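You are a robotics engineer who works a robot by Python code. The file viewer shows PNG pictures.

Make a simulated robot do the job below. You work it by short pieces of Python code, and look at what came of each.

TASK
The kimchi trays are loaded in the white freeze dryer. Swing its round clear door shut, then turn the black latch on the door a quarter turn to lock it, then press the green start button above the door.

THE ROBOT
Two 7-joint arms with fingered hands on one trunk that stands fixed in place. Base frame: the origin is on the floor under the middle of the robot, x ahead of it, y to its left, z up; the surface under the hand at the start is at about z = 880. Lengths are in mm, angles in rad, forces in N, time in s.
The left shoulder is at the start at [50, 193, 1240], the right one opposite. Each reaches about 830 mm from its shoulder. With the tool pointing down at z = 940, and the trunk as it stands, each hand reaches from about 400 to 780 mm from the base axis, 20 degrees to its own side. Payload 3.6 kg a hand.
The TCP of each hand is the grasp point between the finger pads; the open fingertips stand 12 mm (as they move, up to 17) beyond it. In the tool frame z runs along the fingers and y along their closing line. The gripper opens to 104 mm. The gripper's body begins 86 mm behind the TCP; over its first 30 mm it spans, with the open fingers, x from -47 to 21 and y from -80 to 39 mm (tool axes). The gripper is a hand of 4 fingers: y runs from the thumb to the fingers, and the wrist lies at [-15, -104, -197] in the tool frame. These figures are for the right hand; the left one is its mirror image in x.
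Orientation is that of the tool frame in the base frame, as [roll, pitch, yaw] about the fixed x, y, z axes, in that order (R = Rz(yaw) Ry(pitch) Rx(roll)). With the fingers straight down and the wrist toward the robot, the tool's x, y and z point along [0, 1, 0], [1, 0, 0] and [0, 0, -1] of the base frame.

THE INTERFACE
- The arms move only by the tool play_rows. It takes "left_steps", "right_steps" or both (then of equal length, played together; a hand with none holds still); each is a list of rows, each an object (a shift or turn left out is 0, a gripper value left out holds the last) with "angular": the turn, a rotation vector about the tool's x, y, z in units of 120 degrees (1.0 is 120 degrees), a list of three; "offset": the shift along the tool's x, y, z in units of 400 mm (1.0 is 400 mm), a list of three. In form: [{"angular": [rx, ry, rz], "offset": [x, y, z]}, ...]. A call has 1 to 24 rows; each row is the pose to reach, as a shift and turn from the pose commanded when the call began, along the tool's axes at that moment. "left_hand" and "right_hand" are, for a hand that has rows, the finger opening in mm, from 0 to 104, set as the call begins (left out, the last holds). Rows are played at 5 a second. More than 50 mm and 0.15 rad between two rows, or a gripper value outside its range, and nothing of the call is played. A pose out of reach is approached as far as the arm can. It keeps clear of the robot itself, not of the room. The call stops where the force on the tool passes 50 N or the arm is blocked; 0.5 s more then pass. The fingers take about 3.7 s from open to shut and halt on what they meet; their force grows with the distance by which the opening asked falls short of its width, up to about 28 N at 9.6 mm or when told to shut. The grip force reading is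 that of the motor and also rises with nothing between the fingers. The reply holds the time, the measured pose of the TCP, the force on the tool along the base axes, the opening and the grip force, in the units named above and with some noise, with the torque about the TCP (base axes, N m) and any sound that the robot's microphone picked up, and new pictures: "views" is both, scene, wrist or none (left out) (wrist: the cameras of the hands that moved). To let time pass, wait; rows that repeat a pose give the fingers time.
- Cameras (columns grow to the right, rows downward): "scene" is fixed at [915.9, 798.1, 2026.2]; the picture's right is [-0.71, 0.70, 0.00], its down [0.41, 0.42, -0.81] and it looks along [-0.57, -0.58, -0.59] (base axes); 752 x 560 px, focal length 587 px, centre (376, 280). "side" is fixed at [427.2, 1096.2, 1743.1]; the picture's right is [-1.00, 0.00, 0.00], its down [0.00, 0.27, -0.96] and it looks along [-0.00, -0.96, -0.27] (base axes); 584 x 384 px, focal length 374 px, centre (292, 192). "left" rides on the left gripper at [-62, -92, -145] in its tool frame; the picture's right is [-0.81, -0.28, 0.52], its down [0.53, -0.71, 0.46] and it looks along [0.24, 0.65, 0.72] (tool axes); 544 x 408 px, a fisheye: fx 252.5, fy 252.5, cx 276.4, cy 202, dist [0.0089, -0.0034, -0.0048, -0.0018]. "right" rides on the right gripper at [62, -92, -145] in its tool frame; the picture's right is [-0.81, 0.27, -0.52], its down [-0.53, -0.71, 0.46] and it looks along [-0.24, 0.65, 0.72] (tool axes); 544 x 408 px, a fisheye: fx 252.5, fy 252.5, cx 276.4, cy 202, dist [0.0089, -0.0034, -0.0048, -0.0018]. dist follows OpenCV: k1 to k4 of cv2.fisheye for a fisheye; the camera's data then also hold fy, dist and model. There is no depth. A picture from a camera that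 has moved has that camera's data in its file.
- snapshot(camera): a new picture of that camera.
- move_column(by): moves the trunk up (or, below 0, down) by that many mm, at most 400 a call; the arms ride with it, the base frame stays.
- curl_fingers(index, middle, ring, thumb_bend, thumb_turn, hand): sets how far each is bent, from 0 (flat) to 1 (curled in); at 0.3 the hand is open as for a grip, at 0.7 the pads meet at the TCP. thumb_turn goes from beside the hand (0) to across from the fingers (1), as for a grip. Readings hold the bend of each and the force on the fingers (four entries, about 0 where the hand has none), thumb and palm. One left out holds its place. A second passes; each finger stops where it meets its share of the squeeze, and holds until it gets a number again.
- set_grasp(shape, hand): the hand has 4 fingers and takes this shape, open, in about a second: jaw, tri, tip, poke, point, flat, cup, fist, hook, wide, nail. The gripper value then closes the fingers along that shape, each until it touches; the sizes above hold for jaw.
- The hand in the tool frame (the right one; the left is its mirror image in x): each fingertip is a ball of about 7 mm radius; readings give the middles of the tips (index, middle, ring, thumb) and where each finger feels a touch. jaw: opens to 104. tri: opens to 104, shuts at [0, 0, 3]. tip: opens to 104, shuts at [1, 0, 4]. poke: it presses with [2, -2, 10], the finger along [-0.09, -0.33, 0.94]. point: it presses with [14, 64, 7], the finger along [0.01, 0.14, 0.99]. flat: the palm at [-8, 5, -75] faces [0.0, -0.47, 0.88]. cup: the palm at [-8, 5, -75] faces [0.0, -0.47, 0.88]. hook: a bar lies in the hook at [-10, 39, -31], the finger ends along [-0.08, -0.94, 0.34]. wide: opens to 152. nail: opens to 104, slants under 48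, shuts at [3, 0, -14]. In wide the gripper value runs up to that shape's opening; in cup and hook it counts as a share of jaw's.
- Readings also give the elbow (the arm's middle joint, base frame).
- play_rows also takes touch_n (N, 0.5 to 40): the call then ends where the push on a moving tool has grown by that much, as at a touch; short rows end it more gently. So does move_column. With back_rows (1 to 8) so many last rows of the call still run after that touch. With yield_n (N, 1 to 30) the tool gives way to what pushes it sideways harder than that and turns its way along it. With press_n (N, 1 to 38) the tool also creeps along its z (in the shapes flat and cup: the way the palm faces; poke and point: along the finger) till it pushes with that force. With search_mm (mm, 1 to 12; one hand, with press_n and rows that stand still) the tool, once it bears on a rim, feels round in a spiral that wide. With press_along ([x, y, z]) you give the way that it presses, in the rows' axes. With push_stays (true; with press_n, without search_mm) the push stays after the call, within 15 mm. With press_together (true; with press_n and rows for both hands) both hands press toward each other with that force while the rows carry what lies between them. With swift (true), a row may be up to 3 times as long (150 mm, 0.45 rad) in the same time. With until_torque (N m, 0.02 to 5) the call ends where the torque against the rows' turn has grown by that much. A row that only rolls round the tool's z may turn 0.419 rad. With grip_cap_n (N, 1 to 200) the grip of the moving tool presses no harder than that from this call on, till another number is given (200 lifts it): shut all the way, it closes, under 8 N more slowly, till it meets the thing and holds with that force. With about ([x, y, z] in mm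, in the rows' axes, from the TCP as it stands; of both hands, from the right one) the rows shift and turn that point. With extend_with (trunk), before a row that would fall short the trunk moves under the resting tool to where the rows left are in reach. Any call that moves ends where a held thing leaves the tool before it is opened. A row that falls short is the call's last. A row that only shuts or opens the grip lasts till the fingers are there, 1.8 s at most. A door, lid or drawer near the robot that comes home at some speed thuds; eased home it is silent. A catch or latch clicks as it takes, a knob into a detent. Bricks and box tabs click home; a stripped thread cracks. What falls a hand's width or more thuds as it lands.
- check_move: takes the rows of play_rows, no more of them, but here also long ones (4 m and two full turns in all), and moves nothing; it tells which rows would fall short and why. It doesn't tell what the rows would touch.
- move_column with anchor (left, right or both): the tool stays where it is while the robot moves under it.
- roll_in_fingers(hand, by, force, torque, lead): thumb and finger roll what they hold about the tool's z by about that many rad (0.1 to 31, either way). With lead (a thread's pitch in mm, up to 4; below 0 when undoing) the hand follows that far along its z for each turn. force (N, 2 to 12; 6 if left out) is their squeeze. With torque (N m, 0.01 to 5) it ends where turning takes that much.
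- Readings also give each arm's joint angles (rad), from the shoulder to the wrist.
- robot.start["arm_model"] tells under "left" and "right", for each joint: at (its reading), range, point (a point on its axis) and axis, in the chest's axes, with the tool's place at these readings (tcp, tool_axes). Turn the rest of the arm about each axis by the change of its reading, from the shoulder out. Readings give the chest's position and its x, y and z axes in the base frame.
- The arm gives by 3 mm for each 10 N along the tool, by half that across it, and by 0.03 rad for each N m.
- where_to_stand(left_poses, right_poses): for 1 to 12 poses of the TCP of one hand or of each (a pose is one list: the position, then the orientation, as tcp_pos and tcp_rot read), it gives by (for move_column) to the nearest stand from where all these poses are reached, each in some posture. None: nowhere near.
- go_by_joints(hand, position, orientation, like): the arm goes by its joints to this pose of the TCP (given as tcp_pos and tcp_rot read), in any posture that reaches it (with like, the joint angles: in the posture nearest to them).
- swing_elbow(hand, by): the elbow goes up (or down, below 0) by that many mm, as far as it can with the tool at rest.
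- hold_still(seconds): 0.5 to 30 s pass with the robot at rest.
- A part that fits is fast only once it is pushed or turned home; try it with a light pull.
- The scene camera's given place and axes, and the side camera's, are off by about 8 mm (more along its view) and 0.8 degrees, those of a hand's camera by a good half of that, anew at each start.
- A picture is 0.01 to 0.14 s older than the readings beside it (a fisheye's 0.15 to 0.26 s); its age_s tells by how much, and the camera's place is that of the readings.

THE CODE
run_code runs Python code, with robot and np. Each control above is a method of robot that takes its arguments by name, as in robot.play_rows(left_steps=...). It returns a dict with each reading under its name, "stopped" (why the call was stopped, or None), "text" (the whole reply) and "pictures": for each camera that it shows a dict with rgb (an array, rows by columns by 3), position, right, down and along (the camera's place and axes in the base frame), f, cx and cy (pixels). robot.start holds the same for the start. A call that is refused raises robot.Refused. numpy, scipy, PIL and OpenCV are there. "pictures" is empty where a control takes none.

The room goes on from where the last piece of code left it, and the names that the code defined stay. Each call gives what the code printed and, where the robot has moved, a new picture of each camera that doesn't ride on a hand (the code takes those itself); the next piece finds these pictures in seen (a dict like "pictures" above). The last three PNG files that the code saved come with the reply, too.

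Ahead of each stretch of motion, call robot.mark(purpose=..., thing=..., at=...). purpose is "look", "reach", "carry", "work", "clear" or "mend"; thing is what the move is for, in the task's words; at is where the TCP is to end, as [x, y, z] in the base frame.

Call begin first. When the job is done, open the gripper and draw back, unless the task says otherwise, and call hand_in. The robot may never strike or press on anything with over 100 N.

Request:
begin()

```text
The code runs in /workdir/runs/start0.
clock: 0.0
left_tcp_pos: [446.9, 192.7, 1475.1]
left_tcp_rot: [-3.139, 0.002, 1.571]
left_ft_force: [0.2, 0.1, 0.1]
left_torque: [0.0, -0.02, -0.03]
left_finger_gap: 103.7
left_grasp_force: 0.2
left_shape: jaw
left_bend: [0.3, 0.3, 0.3, 0.3, 0.97]
left_finger forces: [0.0, 0.0, 0.0, 0.1, 0.1, 0.1]
left_fingertips: [[-6.0, 58.9, 3.1], [11.4, 58.4, 3.1], [27.6, 60.1, -0.4], [-0.7, -59.7, 2.6]]
left_joint angles: [2.719, 0.597, -1.223, 1.244, 1.546, -2.011, 0.661]
left_elbow: [234.9, 345.7, 1439.6]
right_tcp_pos: [361.7, -193.0, 1474.6]
right_tcp_rot: [3.142, 0.001, 1.571]
right_ft_force: [0.3, 0.1, 0.1]
right_torque: [0.04, 0.01, -0.01]
right_finger_gap: 103.5
right_grasp_force: 0.1
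right_shape: jaw
right_bend: [0.3, 0.3, 0.3, 0.3, 0.97]
right_finger forces: [0.0, 0.1, 0.0, 0.1, 0.1, 0.0]
right_fingertips: [[6.1, 57.7, 2.3], [-11.5, 59.1, 3.5], [-27.5, 58.8, -0.4], [0.4, -58.7, 3.0]]
right_joint angles: [0.188, 2.44, 1.15, 1.497, 2.112, -1.712, 0.714]
right_elbow: [106.1, -376.5, 1490.8]
trunk travel left (down, up): [-467.0, 69.0]
chest position: [32.0, 0.5, 1246.9]
chest axes: [[0.9343, 0.0, -0.3564], [0.0, 1.0, 0.0], [0.3564, 0.0, 0.9343]]
at 0 s; pictures: scene, side
```

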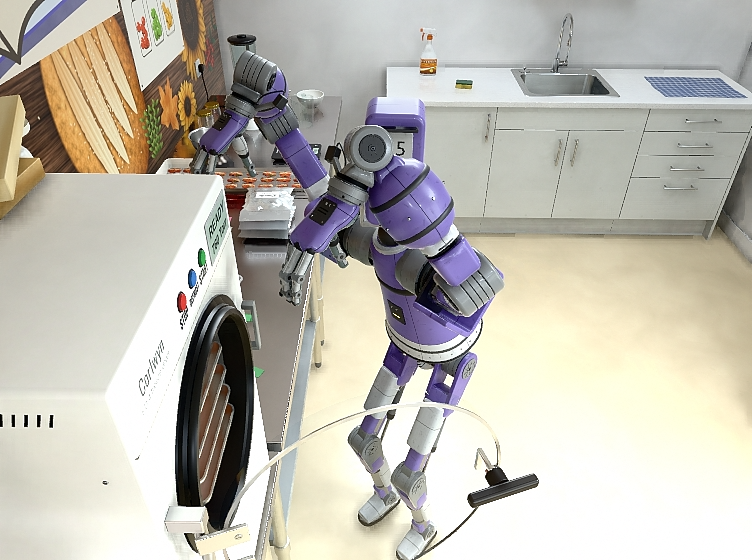

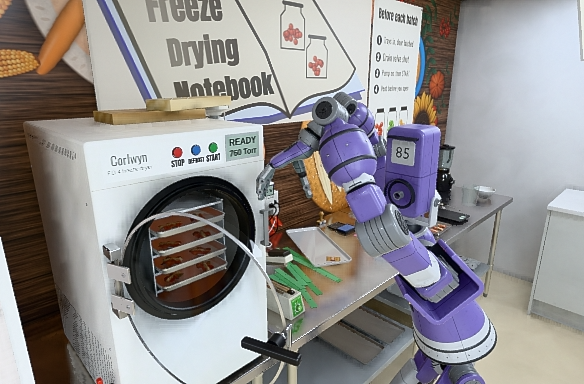

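```python
from PIL import Image
import cv2, json
print(robot.start.keys())
print(robot.start['arm_model'])
P={}
for c in ['scene','side','left','right']:
    r=robot.snapshot(camera=c)
    P[c]=r['pictures'][c]
    print(c,{k:v for k,v in P[c].items() if k!='rgb'})
def save(p,name,box=None,s=2):
    im=Image.fromarray(np.asarray(p['rgb']).astype(np.uint8))
    if box: im=im.crop(box)
    im=im.resize((int(im.width*s),int(im.height*s)),Image.LANCZOS)
    im.save(name)
save(P['scene'],'scene.png',s=2)
save(P['side'],'side.png',(0,100,340,384),s=4)
save(P['left'],'left.png',s=2)
save(P['right'],'right.png',s=2)
```

```text
dict_keys(['stopped', 'text', 'clock', 'left_tcp_pos', 'left_tcp_rot', 'left_ft_force', 'left_torque', 'left_finger_gap', 'left_grasp_force', 'left_shape', 'left_bend', 'left_finger forces', 'left_fingertips', 'left_joint angles', 'left_elbow', 'right_tcp_pos', 'right_tcp_rot', 'right_ft_force', 'right_torque', 'right_finger_gap', 'right_grasp_force', 'right_shape', 'right_bend', 'right_finger forces', 'right_fingertips', 'right_joint angles', 'right_elbow', 'trunk travel left (down, up)', 'chest position', 'chest axes', 'pictures', 'arm_model'])
{'left': {'at': [2.7194, 0.5962, -1.22348, 1.24355, 1.54601, -2.0101, 0.66218], 'range': [[-1.15192, 2.96706], [-0.40143, 2.56563], [-2.56563, 2.56563], [0.03491, 2.51327], [-2.86234, 2.86234], [-2.00713, 2.00713], [-3.00197, 3.00197]], 'point': [[20.0, 124.6, 0.0], [20.0, 192.6, 0.0], [51.7, 245.2, 70.6], [123.0, 345.1, 253.6], [135.1, 316.7, 345.2], [139.0, 207.7, 507.9], [185.5, 207.7, 478.6]], 'axis': [[0.0, -1.0, 0.0], [-0.9122, 0.0, 0.4097], [-0.339, -0.5616, -0.7548], [0.9361, -0.2816, -0.211], [-0.0199, 0.5563, -0.8308], [-0.3279, -0.7886, -0.5202], [-0.8464, 0.0006, 0.5326]], 'slides': [False, False, False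, False, False, False, False], 'tcp': [306.7, 192.6, 360.6], 'tool_axes': [[0.0006, 1.0, -0.0002], [0.9347, -0.0005, 0.3554], [0.3554, -0.0004, -0.9347]]}, 'right': {'at': [0.18884, 2.43927, 1.1507, 1.49714, 2.11272, -1.71199, 0.71314], 'range': [[-1.15192, 2.96706], [-0.40143, 2.56563], [-2.56563, 2.56563], [0.03491, 2.51327], [-2.86234, 2.86234], [-2.00713, 2.00713], [-3.00197, 3.00197]], 'point': [[20.0, -124.6, 0.0], [20.0, -192.6, 0.0], [6.6, -253.1, 70.2], [-16.3, -373.9, 253.0], [4.6, -334.5, 338.8], [59.2, -207.7, 477.7], [105.8, -207.7, 448.5]], 'axis': [[0.0, -1.0, 0.0], [-0.9822, 0.0, -0.1877], [-0.1433, -0.646, 0.7497], [-0.9463, 0.3114, 0.0875], [0.2786, 0.6475, 0.7093], [0.3474, -0.7565, 0.5541], [0.8472, 0.0, -0.5312]], 'slides': [False, False, False, False, False, False, False], 'tcp': [227.2, -192.7, 330.7], 'tool_axes': [[0.0002, 1.0, 0.0002], [0.9341, -0.0003, 0.357], [0.357, 0.0001, -0.9341]]}}
scene {'position': array([ 915.9,  798.1, 2026.2]), 'right': array([-0.7147,  0.6994,  0.    ]), 'down': array([ 0.4106,  0.4195, -0.8096]), 'along': array([-0.5662, -0.5786, -0.587 ]), 'f': 587.2, 'cx': 376.0, 'cy': 280.0, 'age_s': 0.098}
side {'position': array([ 427.2, 1096.2, 1743.1]), 'right': array([-1.e+00,  7.e-04,  0.e+00]), 'down': array([ 2.000e-04,  2.744e-01, -9.616e-01]), 'along': array([-6.000e-04, -9.616e-01, -2.744e-01]), 'f': 374.5, 'cx': 292.0, 'cy': 192.0, 'age_s': 0.063}
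left {'position': array([ 355.5,  129.2, 1620.1]), 'right': array([-0.2751, -0.8115, -0.5156]), 'down': array([-0.7143,  0.5314, -0.4553]), 'along': array([ 0.6435,  0.243 , -0.7258]), 'f': 252.5, 'cx': 276.4, 'cy': 202.0, 'fy': 252.5, 'dist': array([ 0.0089, -0.0034, -0.0048, -0.0018]), 'model': 'fisheye', 'age_s': 0.162}
right {'position': array([ 268.8, -130.1, 1621. ]), 'right': array([ 0.2758, -0.8102,  0.5172]), 'down': array([-0.7133, -0.5332, -0.455 ]), 'along': array([ 0.6444, -0.2434, -0.7249]), 'f': 252.5, 'cx': 276.4, 'cy': 202.0, 'fy': 252.5, 'dist': array([ 0.0089, -0.0034, -0.0048, -0.0018]), 'model': 'fisheye', 'age_s': 0.226}
at 0 s; pictures: side.png, left.png, right.png
```

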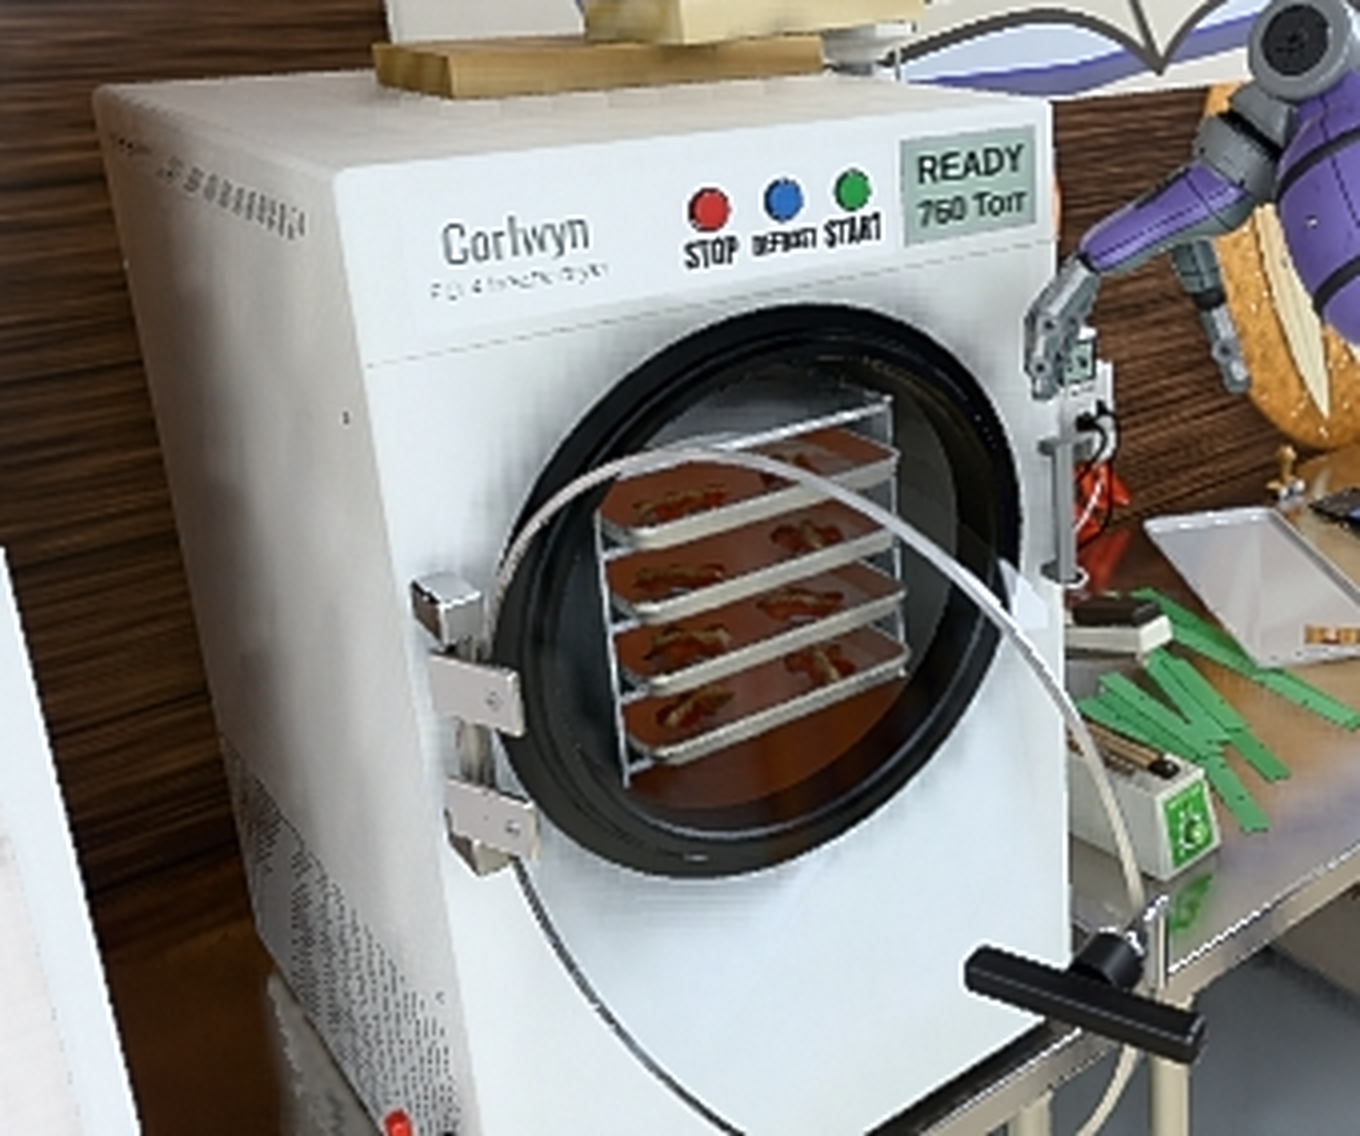

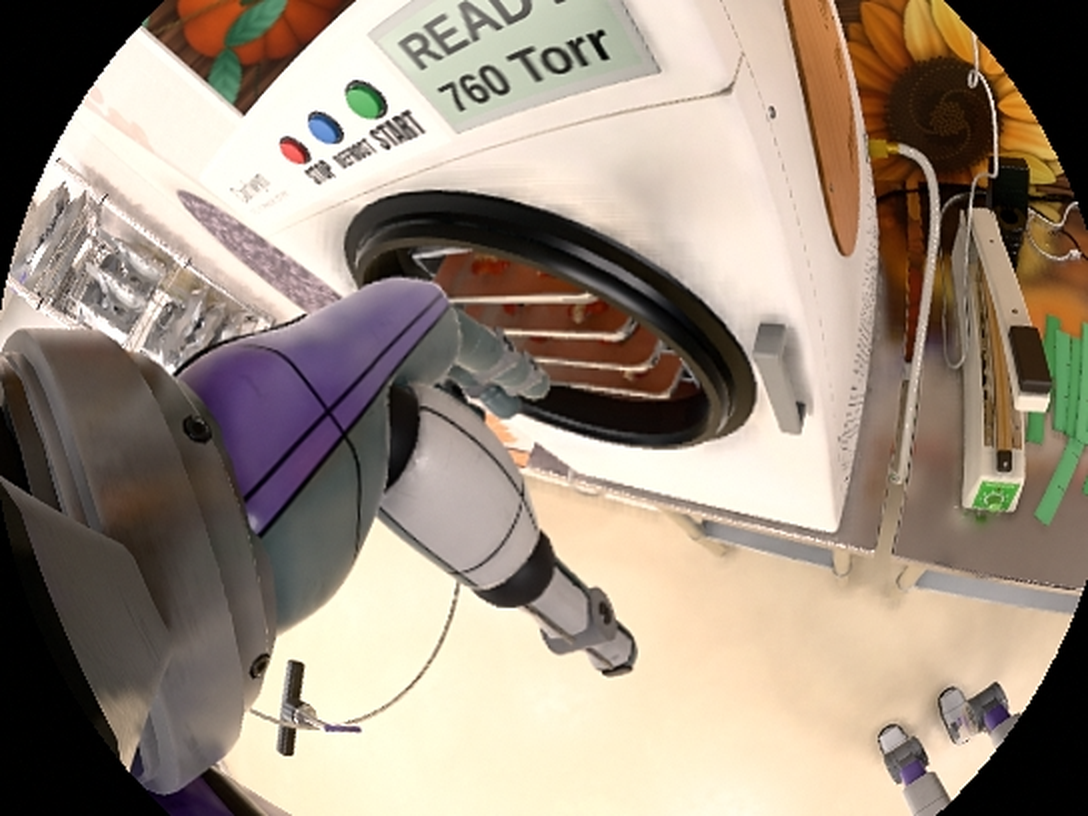

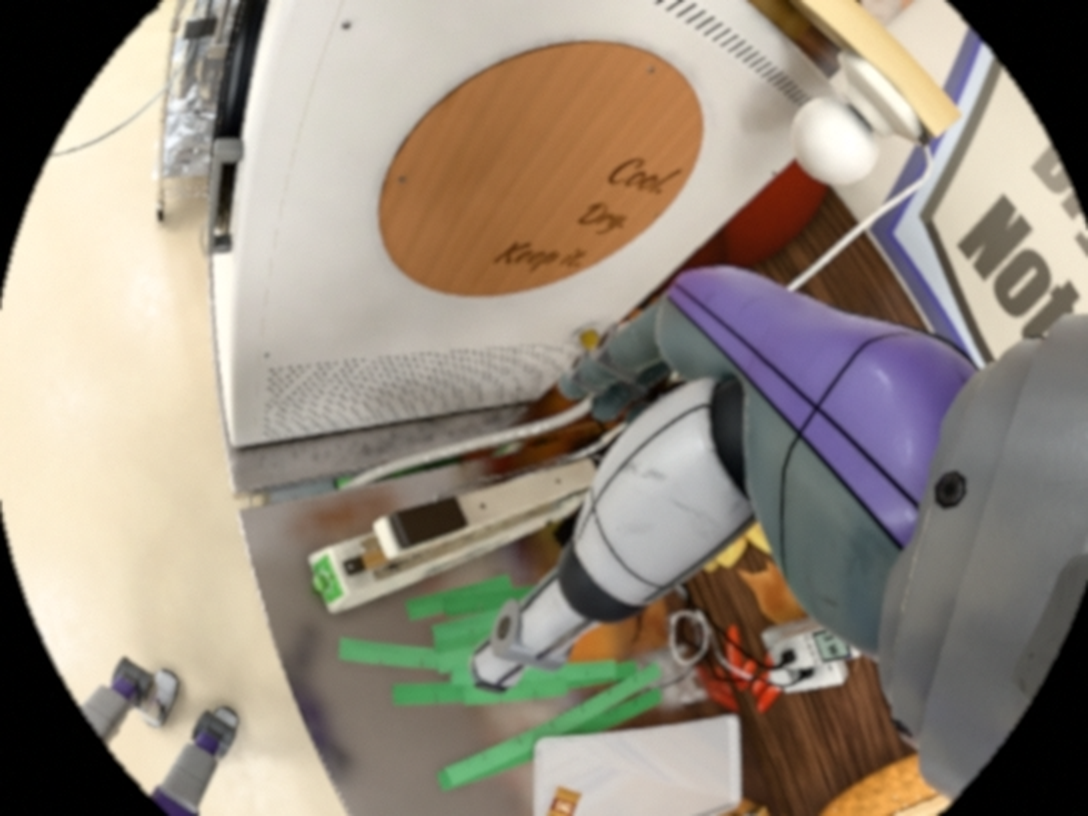

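```python
from PIL import ImageDraw
def zoom(p,name,box,s=6,step=10,pts=None,grid=True):
    im=Image.fromarray(np.asarray(p['rgb']).astype(np.uint8)).crop(box)
    im=im.resize((int(im.width*s),int(im.height*s)),Image.BICUBIC)
    d=ImageDraw.Draw(im)
    if grid:
      for x in range((box[0]//step+1)*step,box[2],step):
        X=(x-box[0])*s
        d.line([(X,0),(X,8)],fill=(255,0,0)); d.text((X+1,8),str(x),fill=(255,0,0))
        for y in range((box[1]//step+1)*step,box[3],step):
            Y=(y-box[1])*s
            d.ellipse([X-1,Y-1,X+1,Y+1],fill=(255,0,0))
      for y in range((box[1]//step+1)*step,box[3],step):
        Y=(y-box[1])*s
        d.line([(0,Y),(8,Y)],fill=(255,0,0)); d.text((9,Y-5),str(y),fill=(255,0,0))
    if pts is not None:
        for q in pts:
            X=(q[0]-box[0])*s;Y=(q[1]-box[1])*s
            d.ellipse([X-2,Y-2,X+2,Y+2],fill=(0,255,255))
    im.save(name)
zoom(P['scene'],'a.png',(400,390,560,560),s=7)
zoom(P['scene'],'b.png',(140,420,300,560),s=7)
zoom(P['scene'],'c.png',(150,170,300,370),s=6)
```

```text
at 0 s; pictures: a.png, b.png, c.png
```

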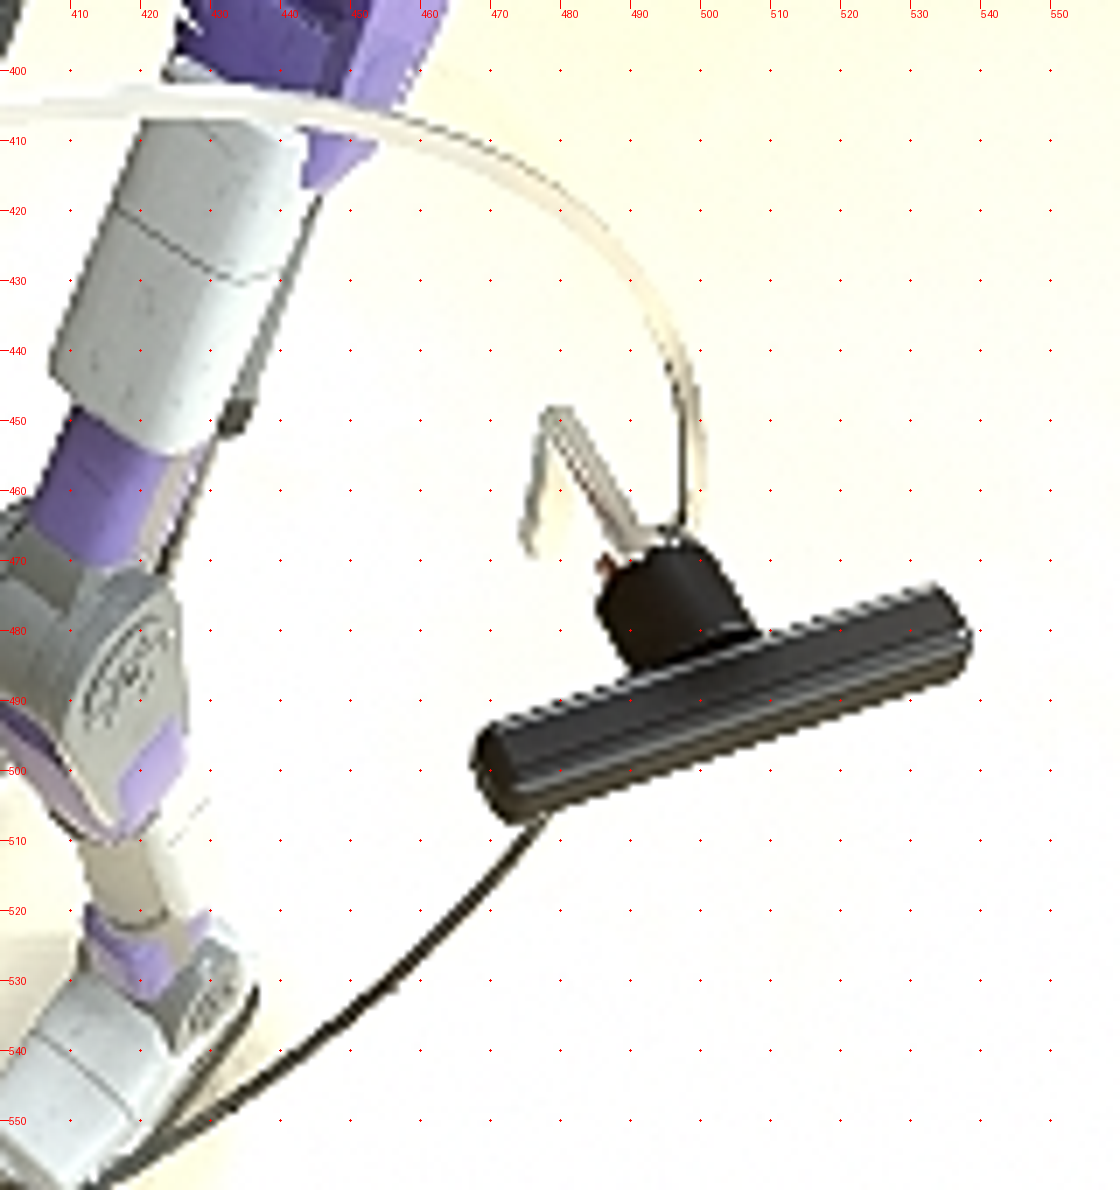

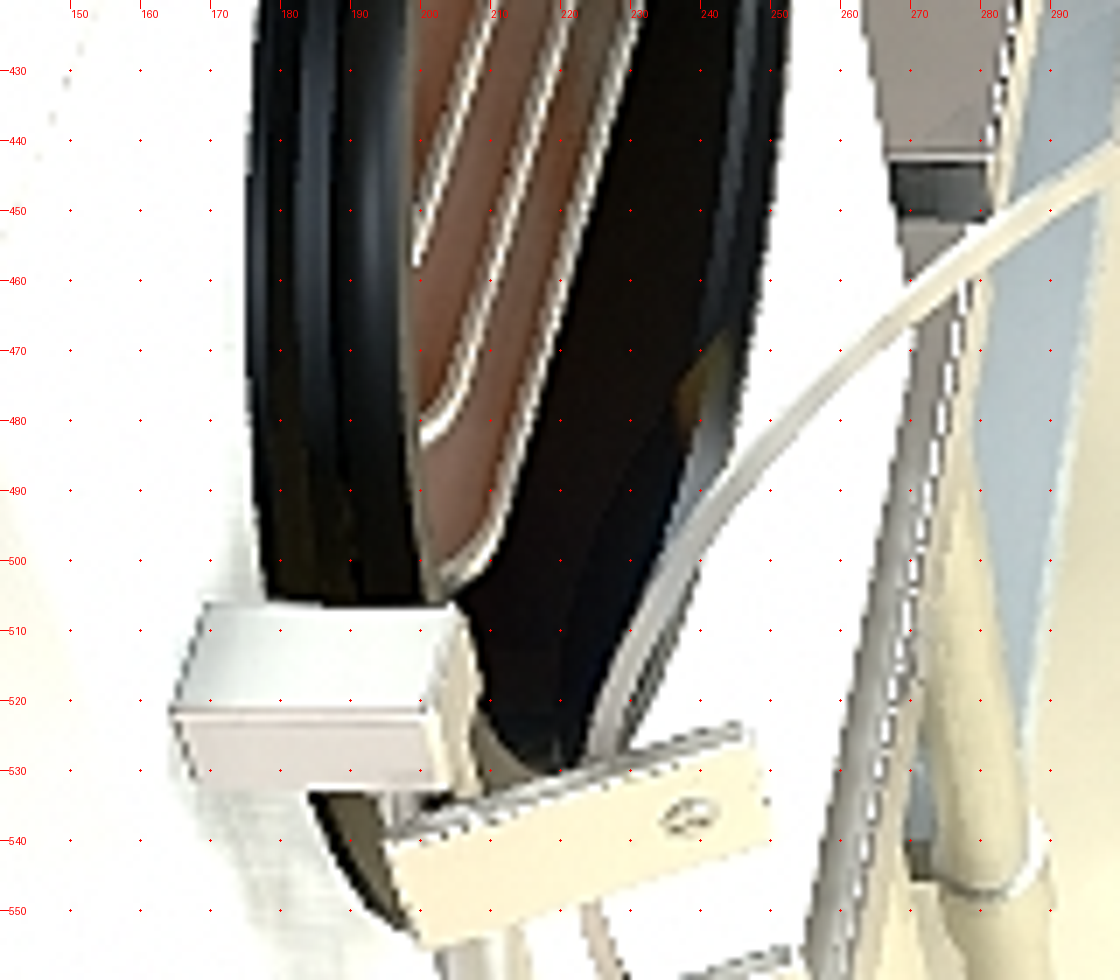

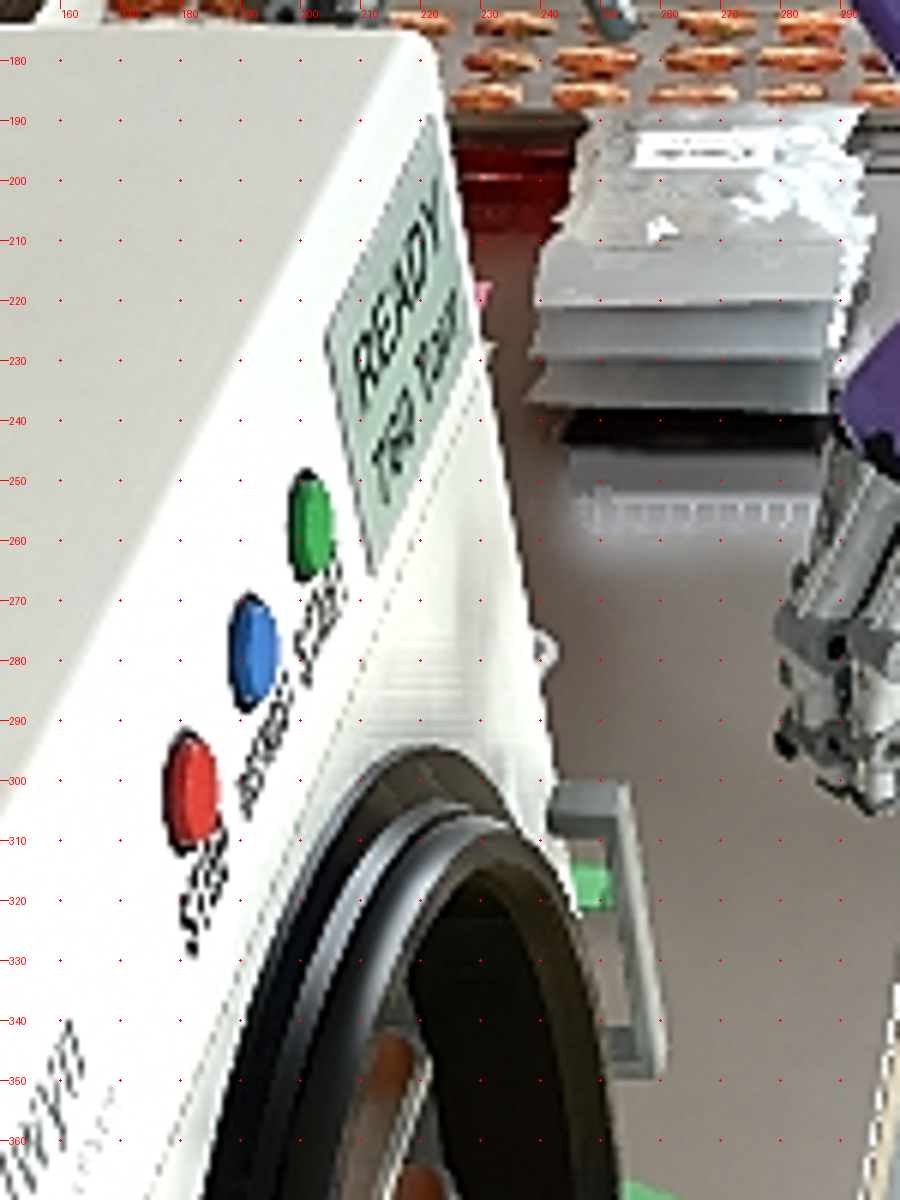

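```python
zoom(P['side'],'a.png',(220,290,320,384),s=11)
zoom(P['side'],'b.png',(85,225,175,335),s=10)
zoom(P['side'],'c.png',(160,115,290,275),s=7)
```

```text
at 0 s; pictures: a.png, b.png, c.png
```

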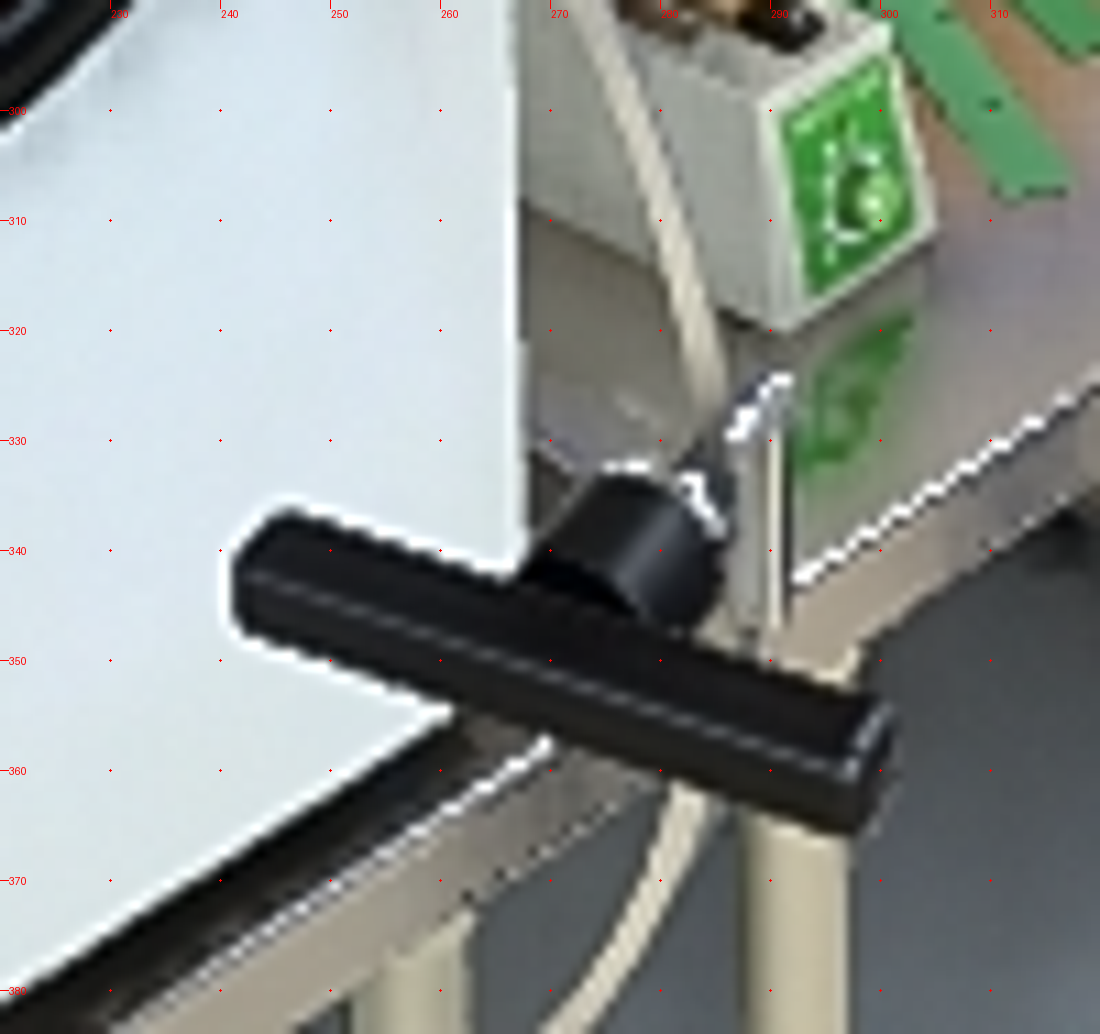

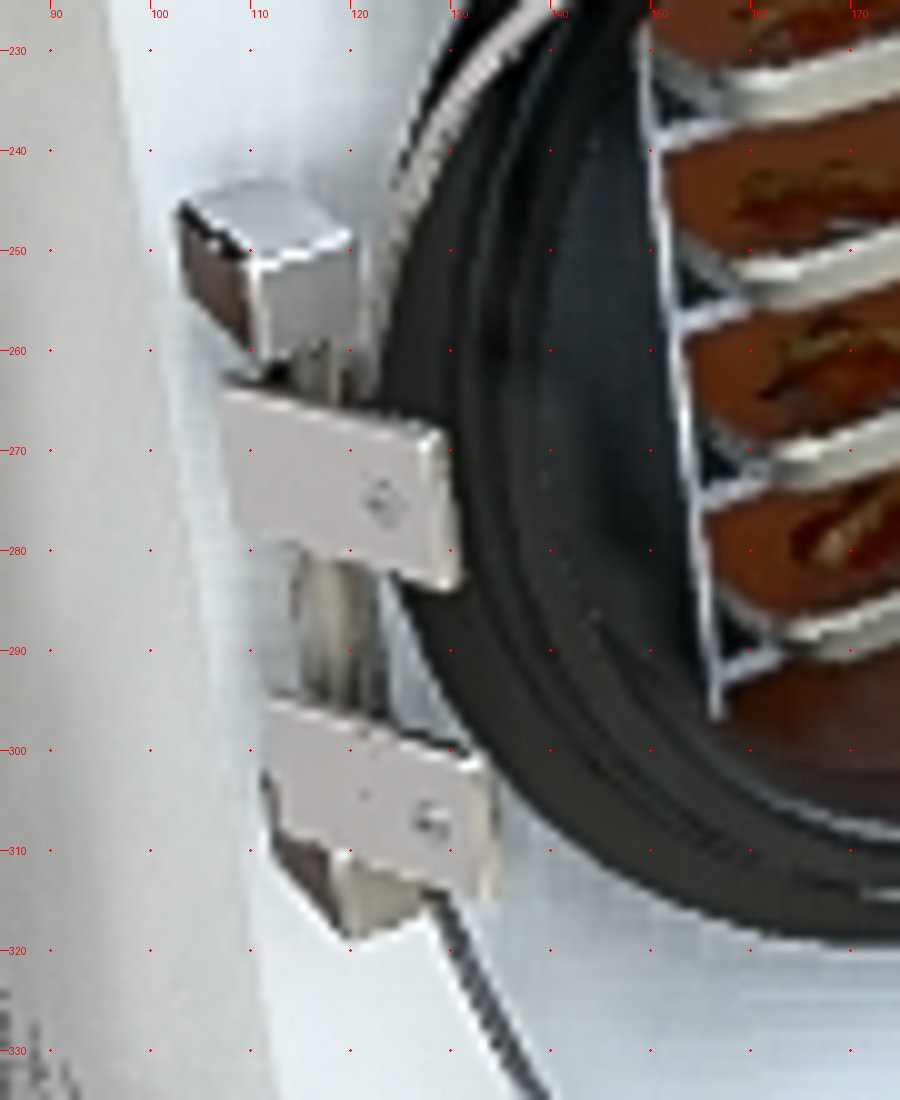

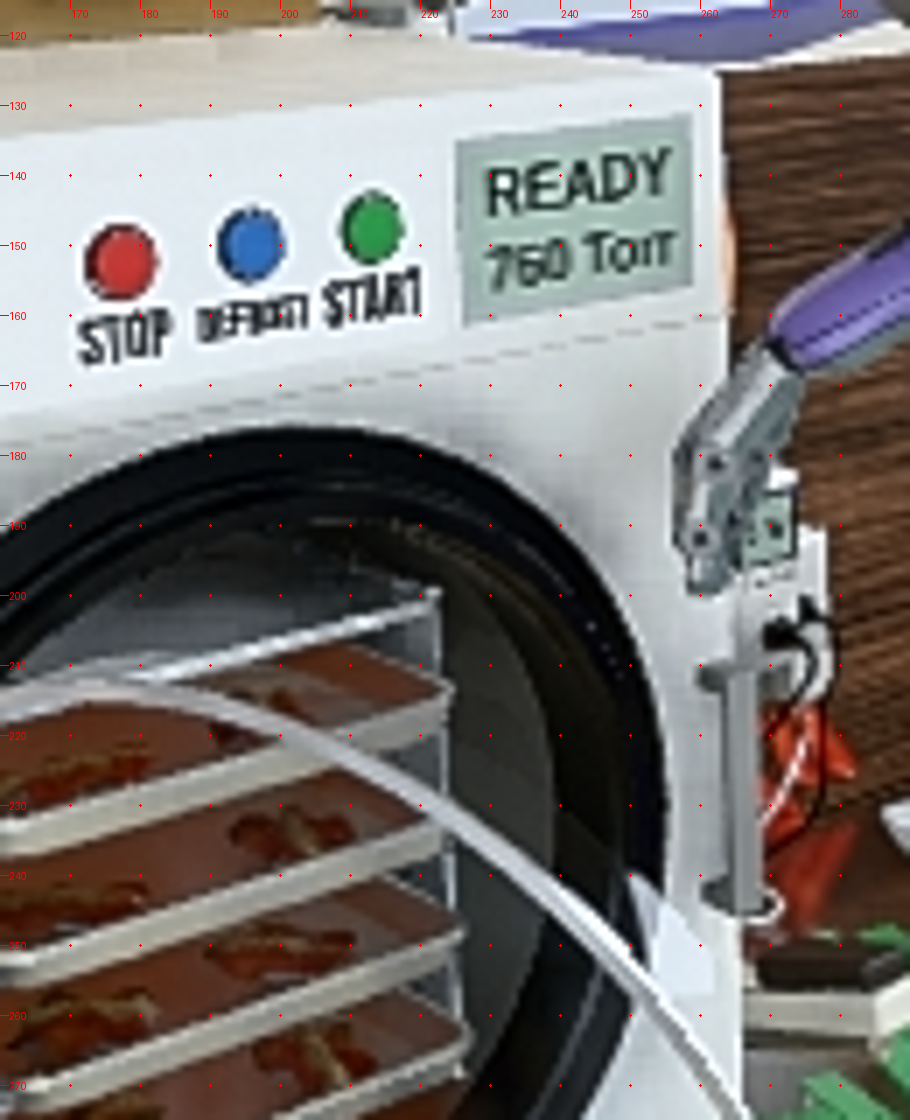

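```python
zoom(P['left'],'a.png',(110,280,250,400),s=8)
zoom(P['left'],'b.png',(340,140,440,280),s=8)
zoom(P['left'],'c.png',(110,0,390,130),s=5)
```

```text
at 0 s; pictures: a.png, b.png, c.png
```

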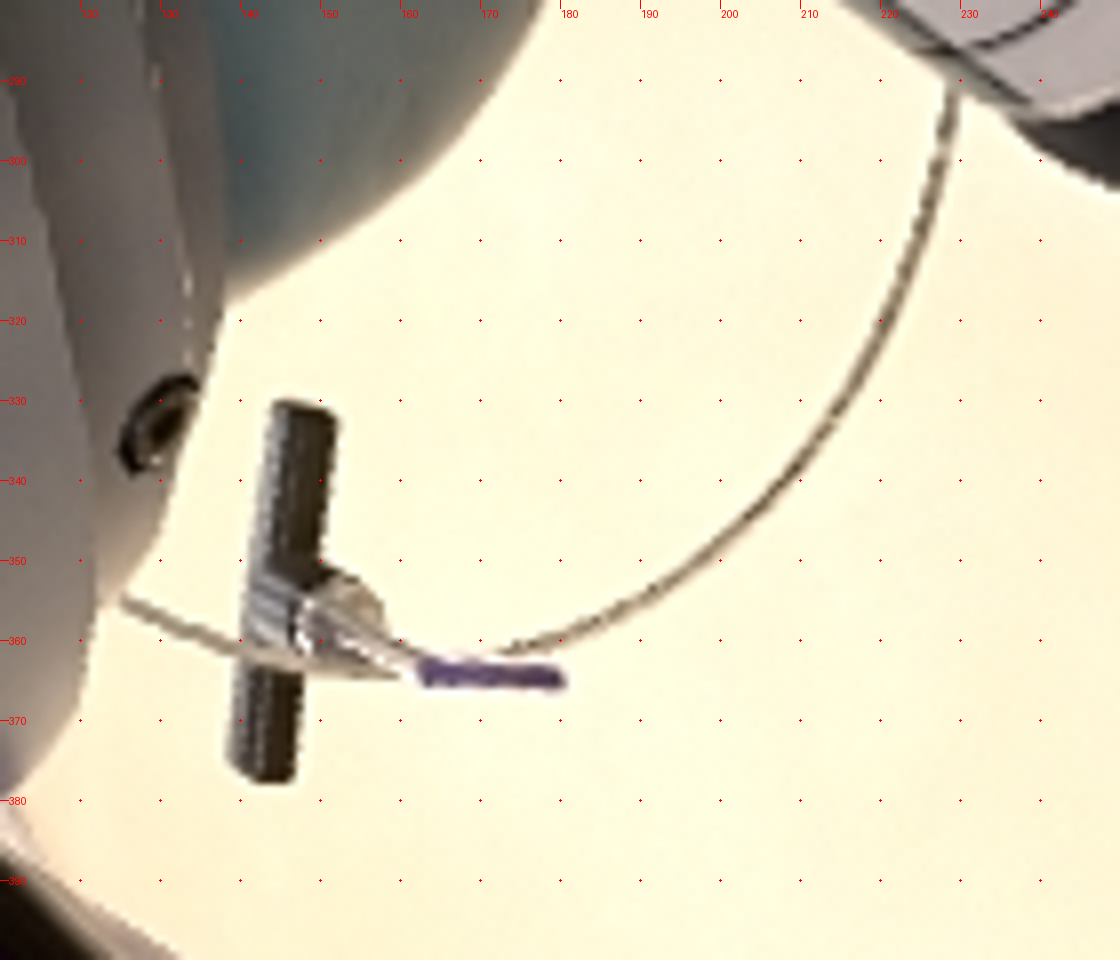

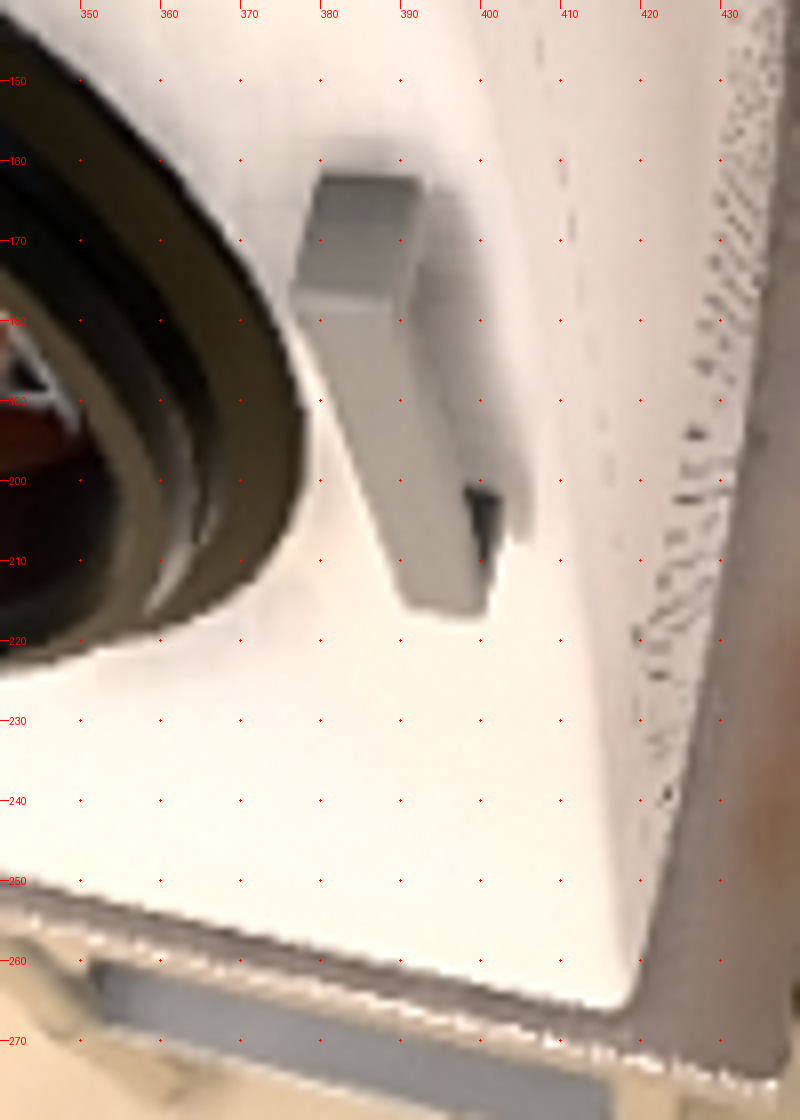

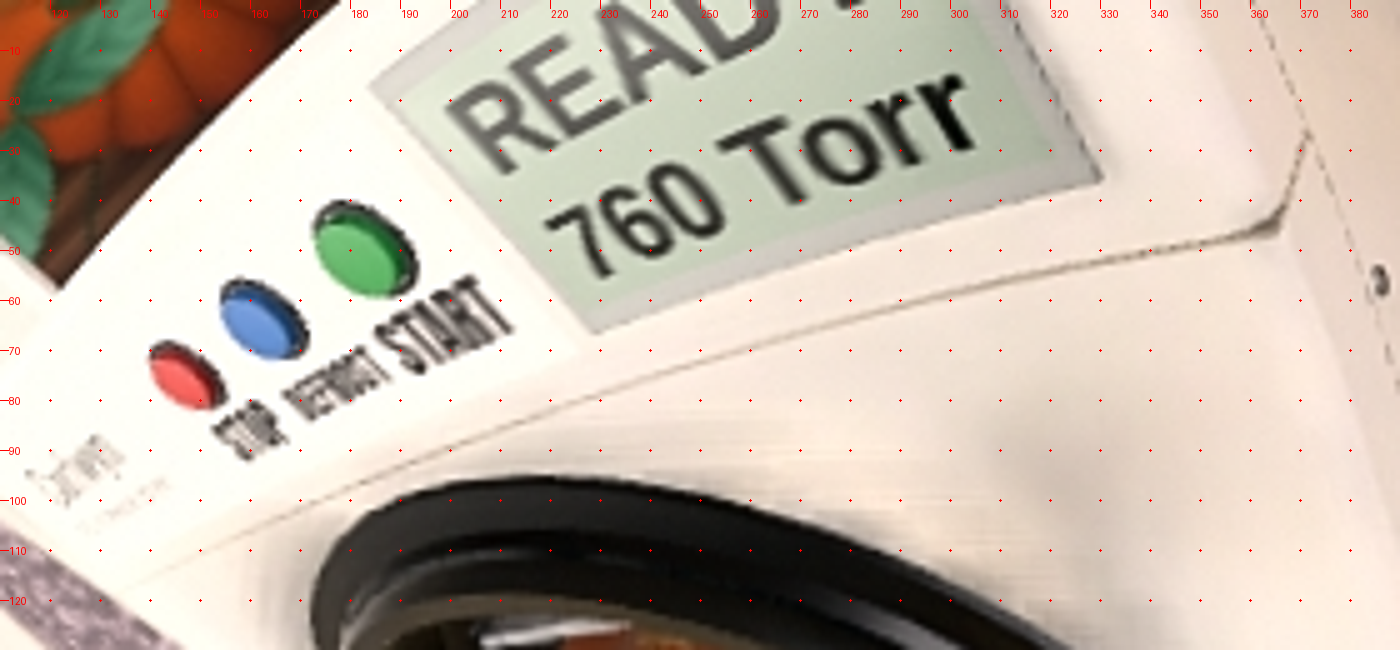

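```python
from scipy.spatial.transform import Rotation as Rot
from scipy.optimize import least_squares
np.set_printoptions(precision=3,suppress=True,linewidth=160)
def camR(p): return np.array([p['right'],p['down'],p['along']],float)
def proj(p,X,d=None):
    X=np.atleast_2d(np.array(X,float))
    q=(X-p['position'])@camR(p).T
    if d is not None:
        q=Rot.from_rotvec(d[3:]).apply(q-d[:3])
    if p.get('model')=='fisheye':
        r=np.hypot(q[:,0],q[:,1]); th=np.arctan2(r,q[:,2]); k=p['dist']
        td=th*(1+k[0]*th**2+k[1]*th**4+k[2]*th**6+k[3]*th**8)
        return np.c_[p['cx']+p['f']*td*q[:,0]/r,p['cy']+p['f']*td*q[:,1]/r]
    return np.c_[p['cx']+p['f']*q[:,0]/q[:,2],p['cy']+p['f']*q[:,1]/q[:,2]]
def pose(r,h='left'):
    return np.array(r[h+'_tcp_pos'],float),Rot.from_euler('xyz',r[h+'_tcp_rot']).as_matrix()
def tips(r,h='left'):
    p,R=pose(r,h); return p+np.array(r[h+'_fingertips'])@R.T
TL=tips(robot.start);TR=tips(robot.start,'right')
for c in ['scene','side','left','right']:
    print(c,proj(P[c],TL),proj(P[c],TR))
zoom(P['scene'],'a.png',(180,130,370,320),s=6,pts=proj(P['scene'],np.r_[TL,TR]))
zoom(P['side'],'b.png',(245,150,355,220),s=10,pts=proj(P['side'],np.r_[TL,TR]))
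zoom(P['left'],'c.png',(210,160,350,350),s=6,pts=proj(P['left'],TL))
```

```text
scene [[289.336 295.415]
 [296.558 300.219]
 [302.132 303.601]
 [348.265 266.025]] [[209.228 195.825]
 [204.056 193.645]
 [199.682 189.239]
 [255.87  177.116]]
side [[260.732 196.45 ]
 [260.379 198.461]
 [259.115 199.034]
 [307.625 196.736]] [[293.977 165.762]
 [293.551 165.06 ]
 [293.614 163.068]
 [327.144 165.599]]
left [[263.027 191.256]
 [247.499 202.361]
 [230.887 208.82 ]
 [302.857 327.948]] [[574.361  63.674]
 [575.321  60.434]
 [576.49   55.614]
 [612.12  139.166]]
right [[78.457  2.833]
 [72.431  0.693]
 [68.712 -3.476]
 [ 8.641 36.363]] [[288.65  191.082]
 [303.999 201.388]
 [320.237 209.104]
 [249.036 324.524]]
at 0 s; pictures: a.png, b.png, c.png
```

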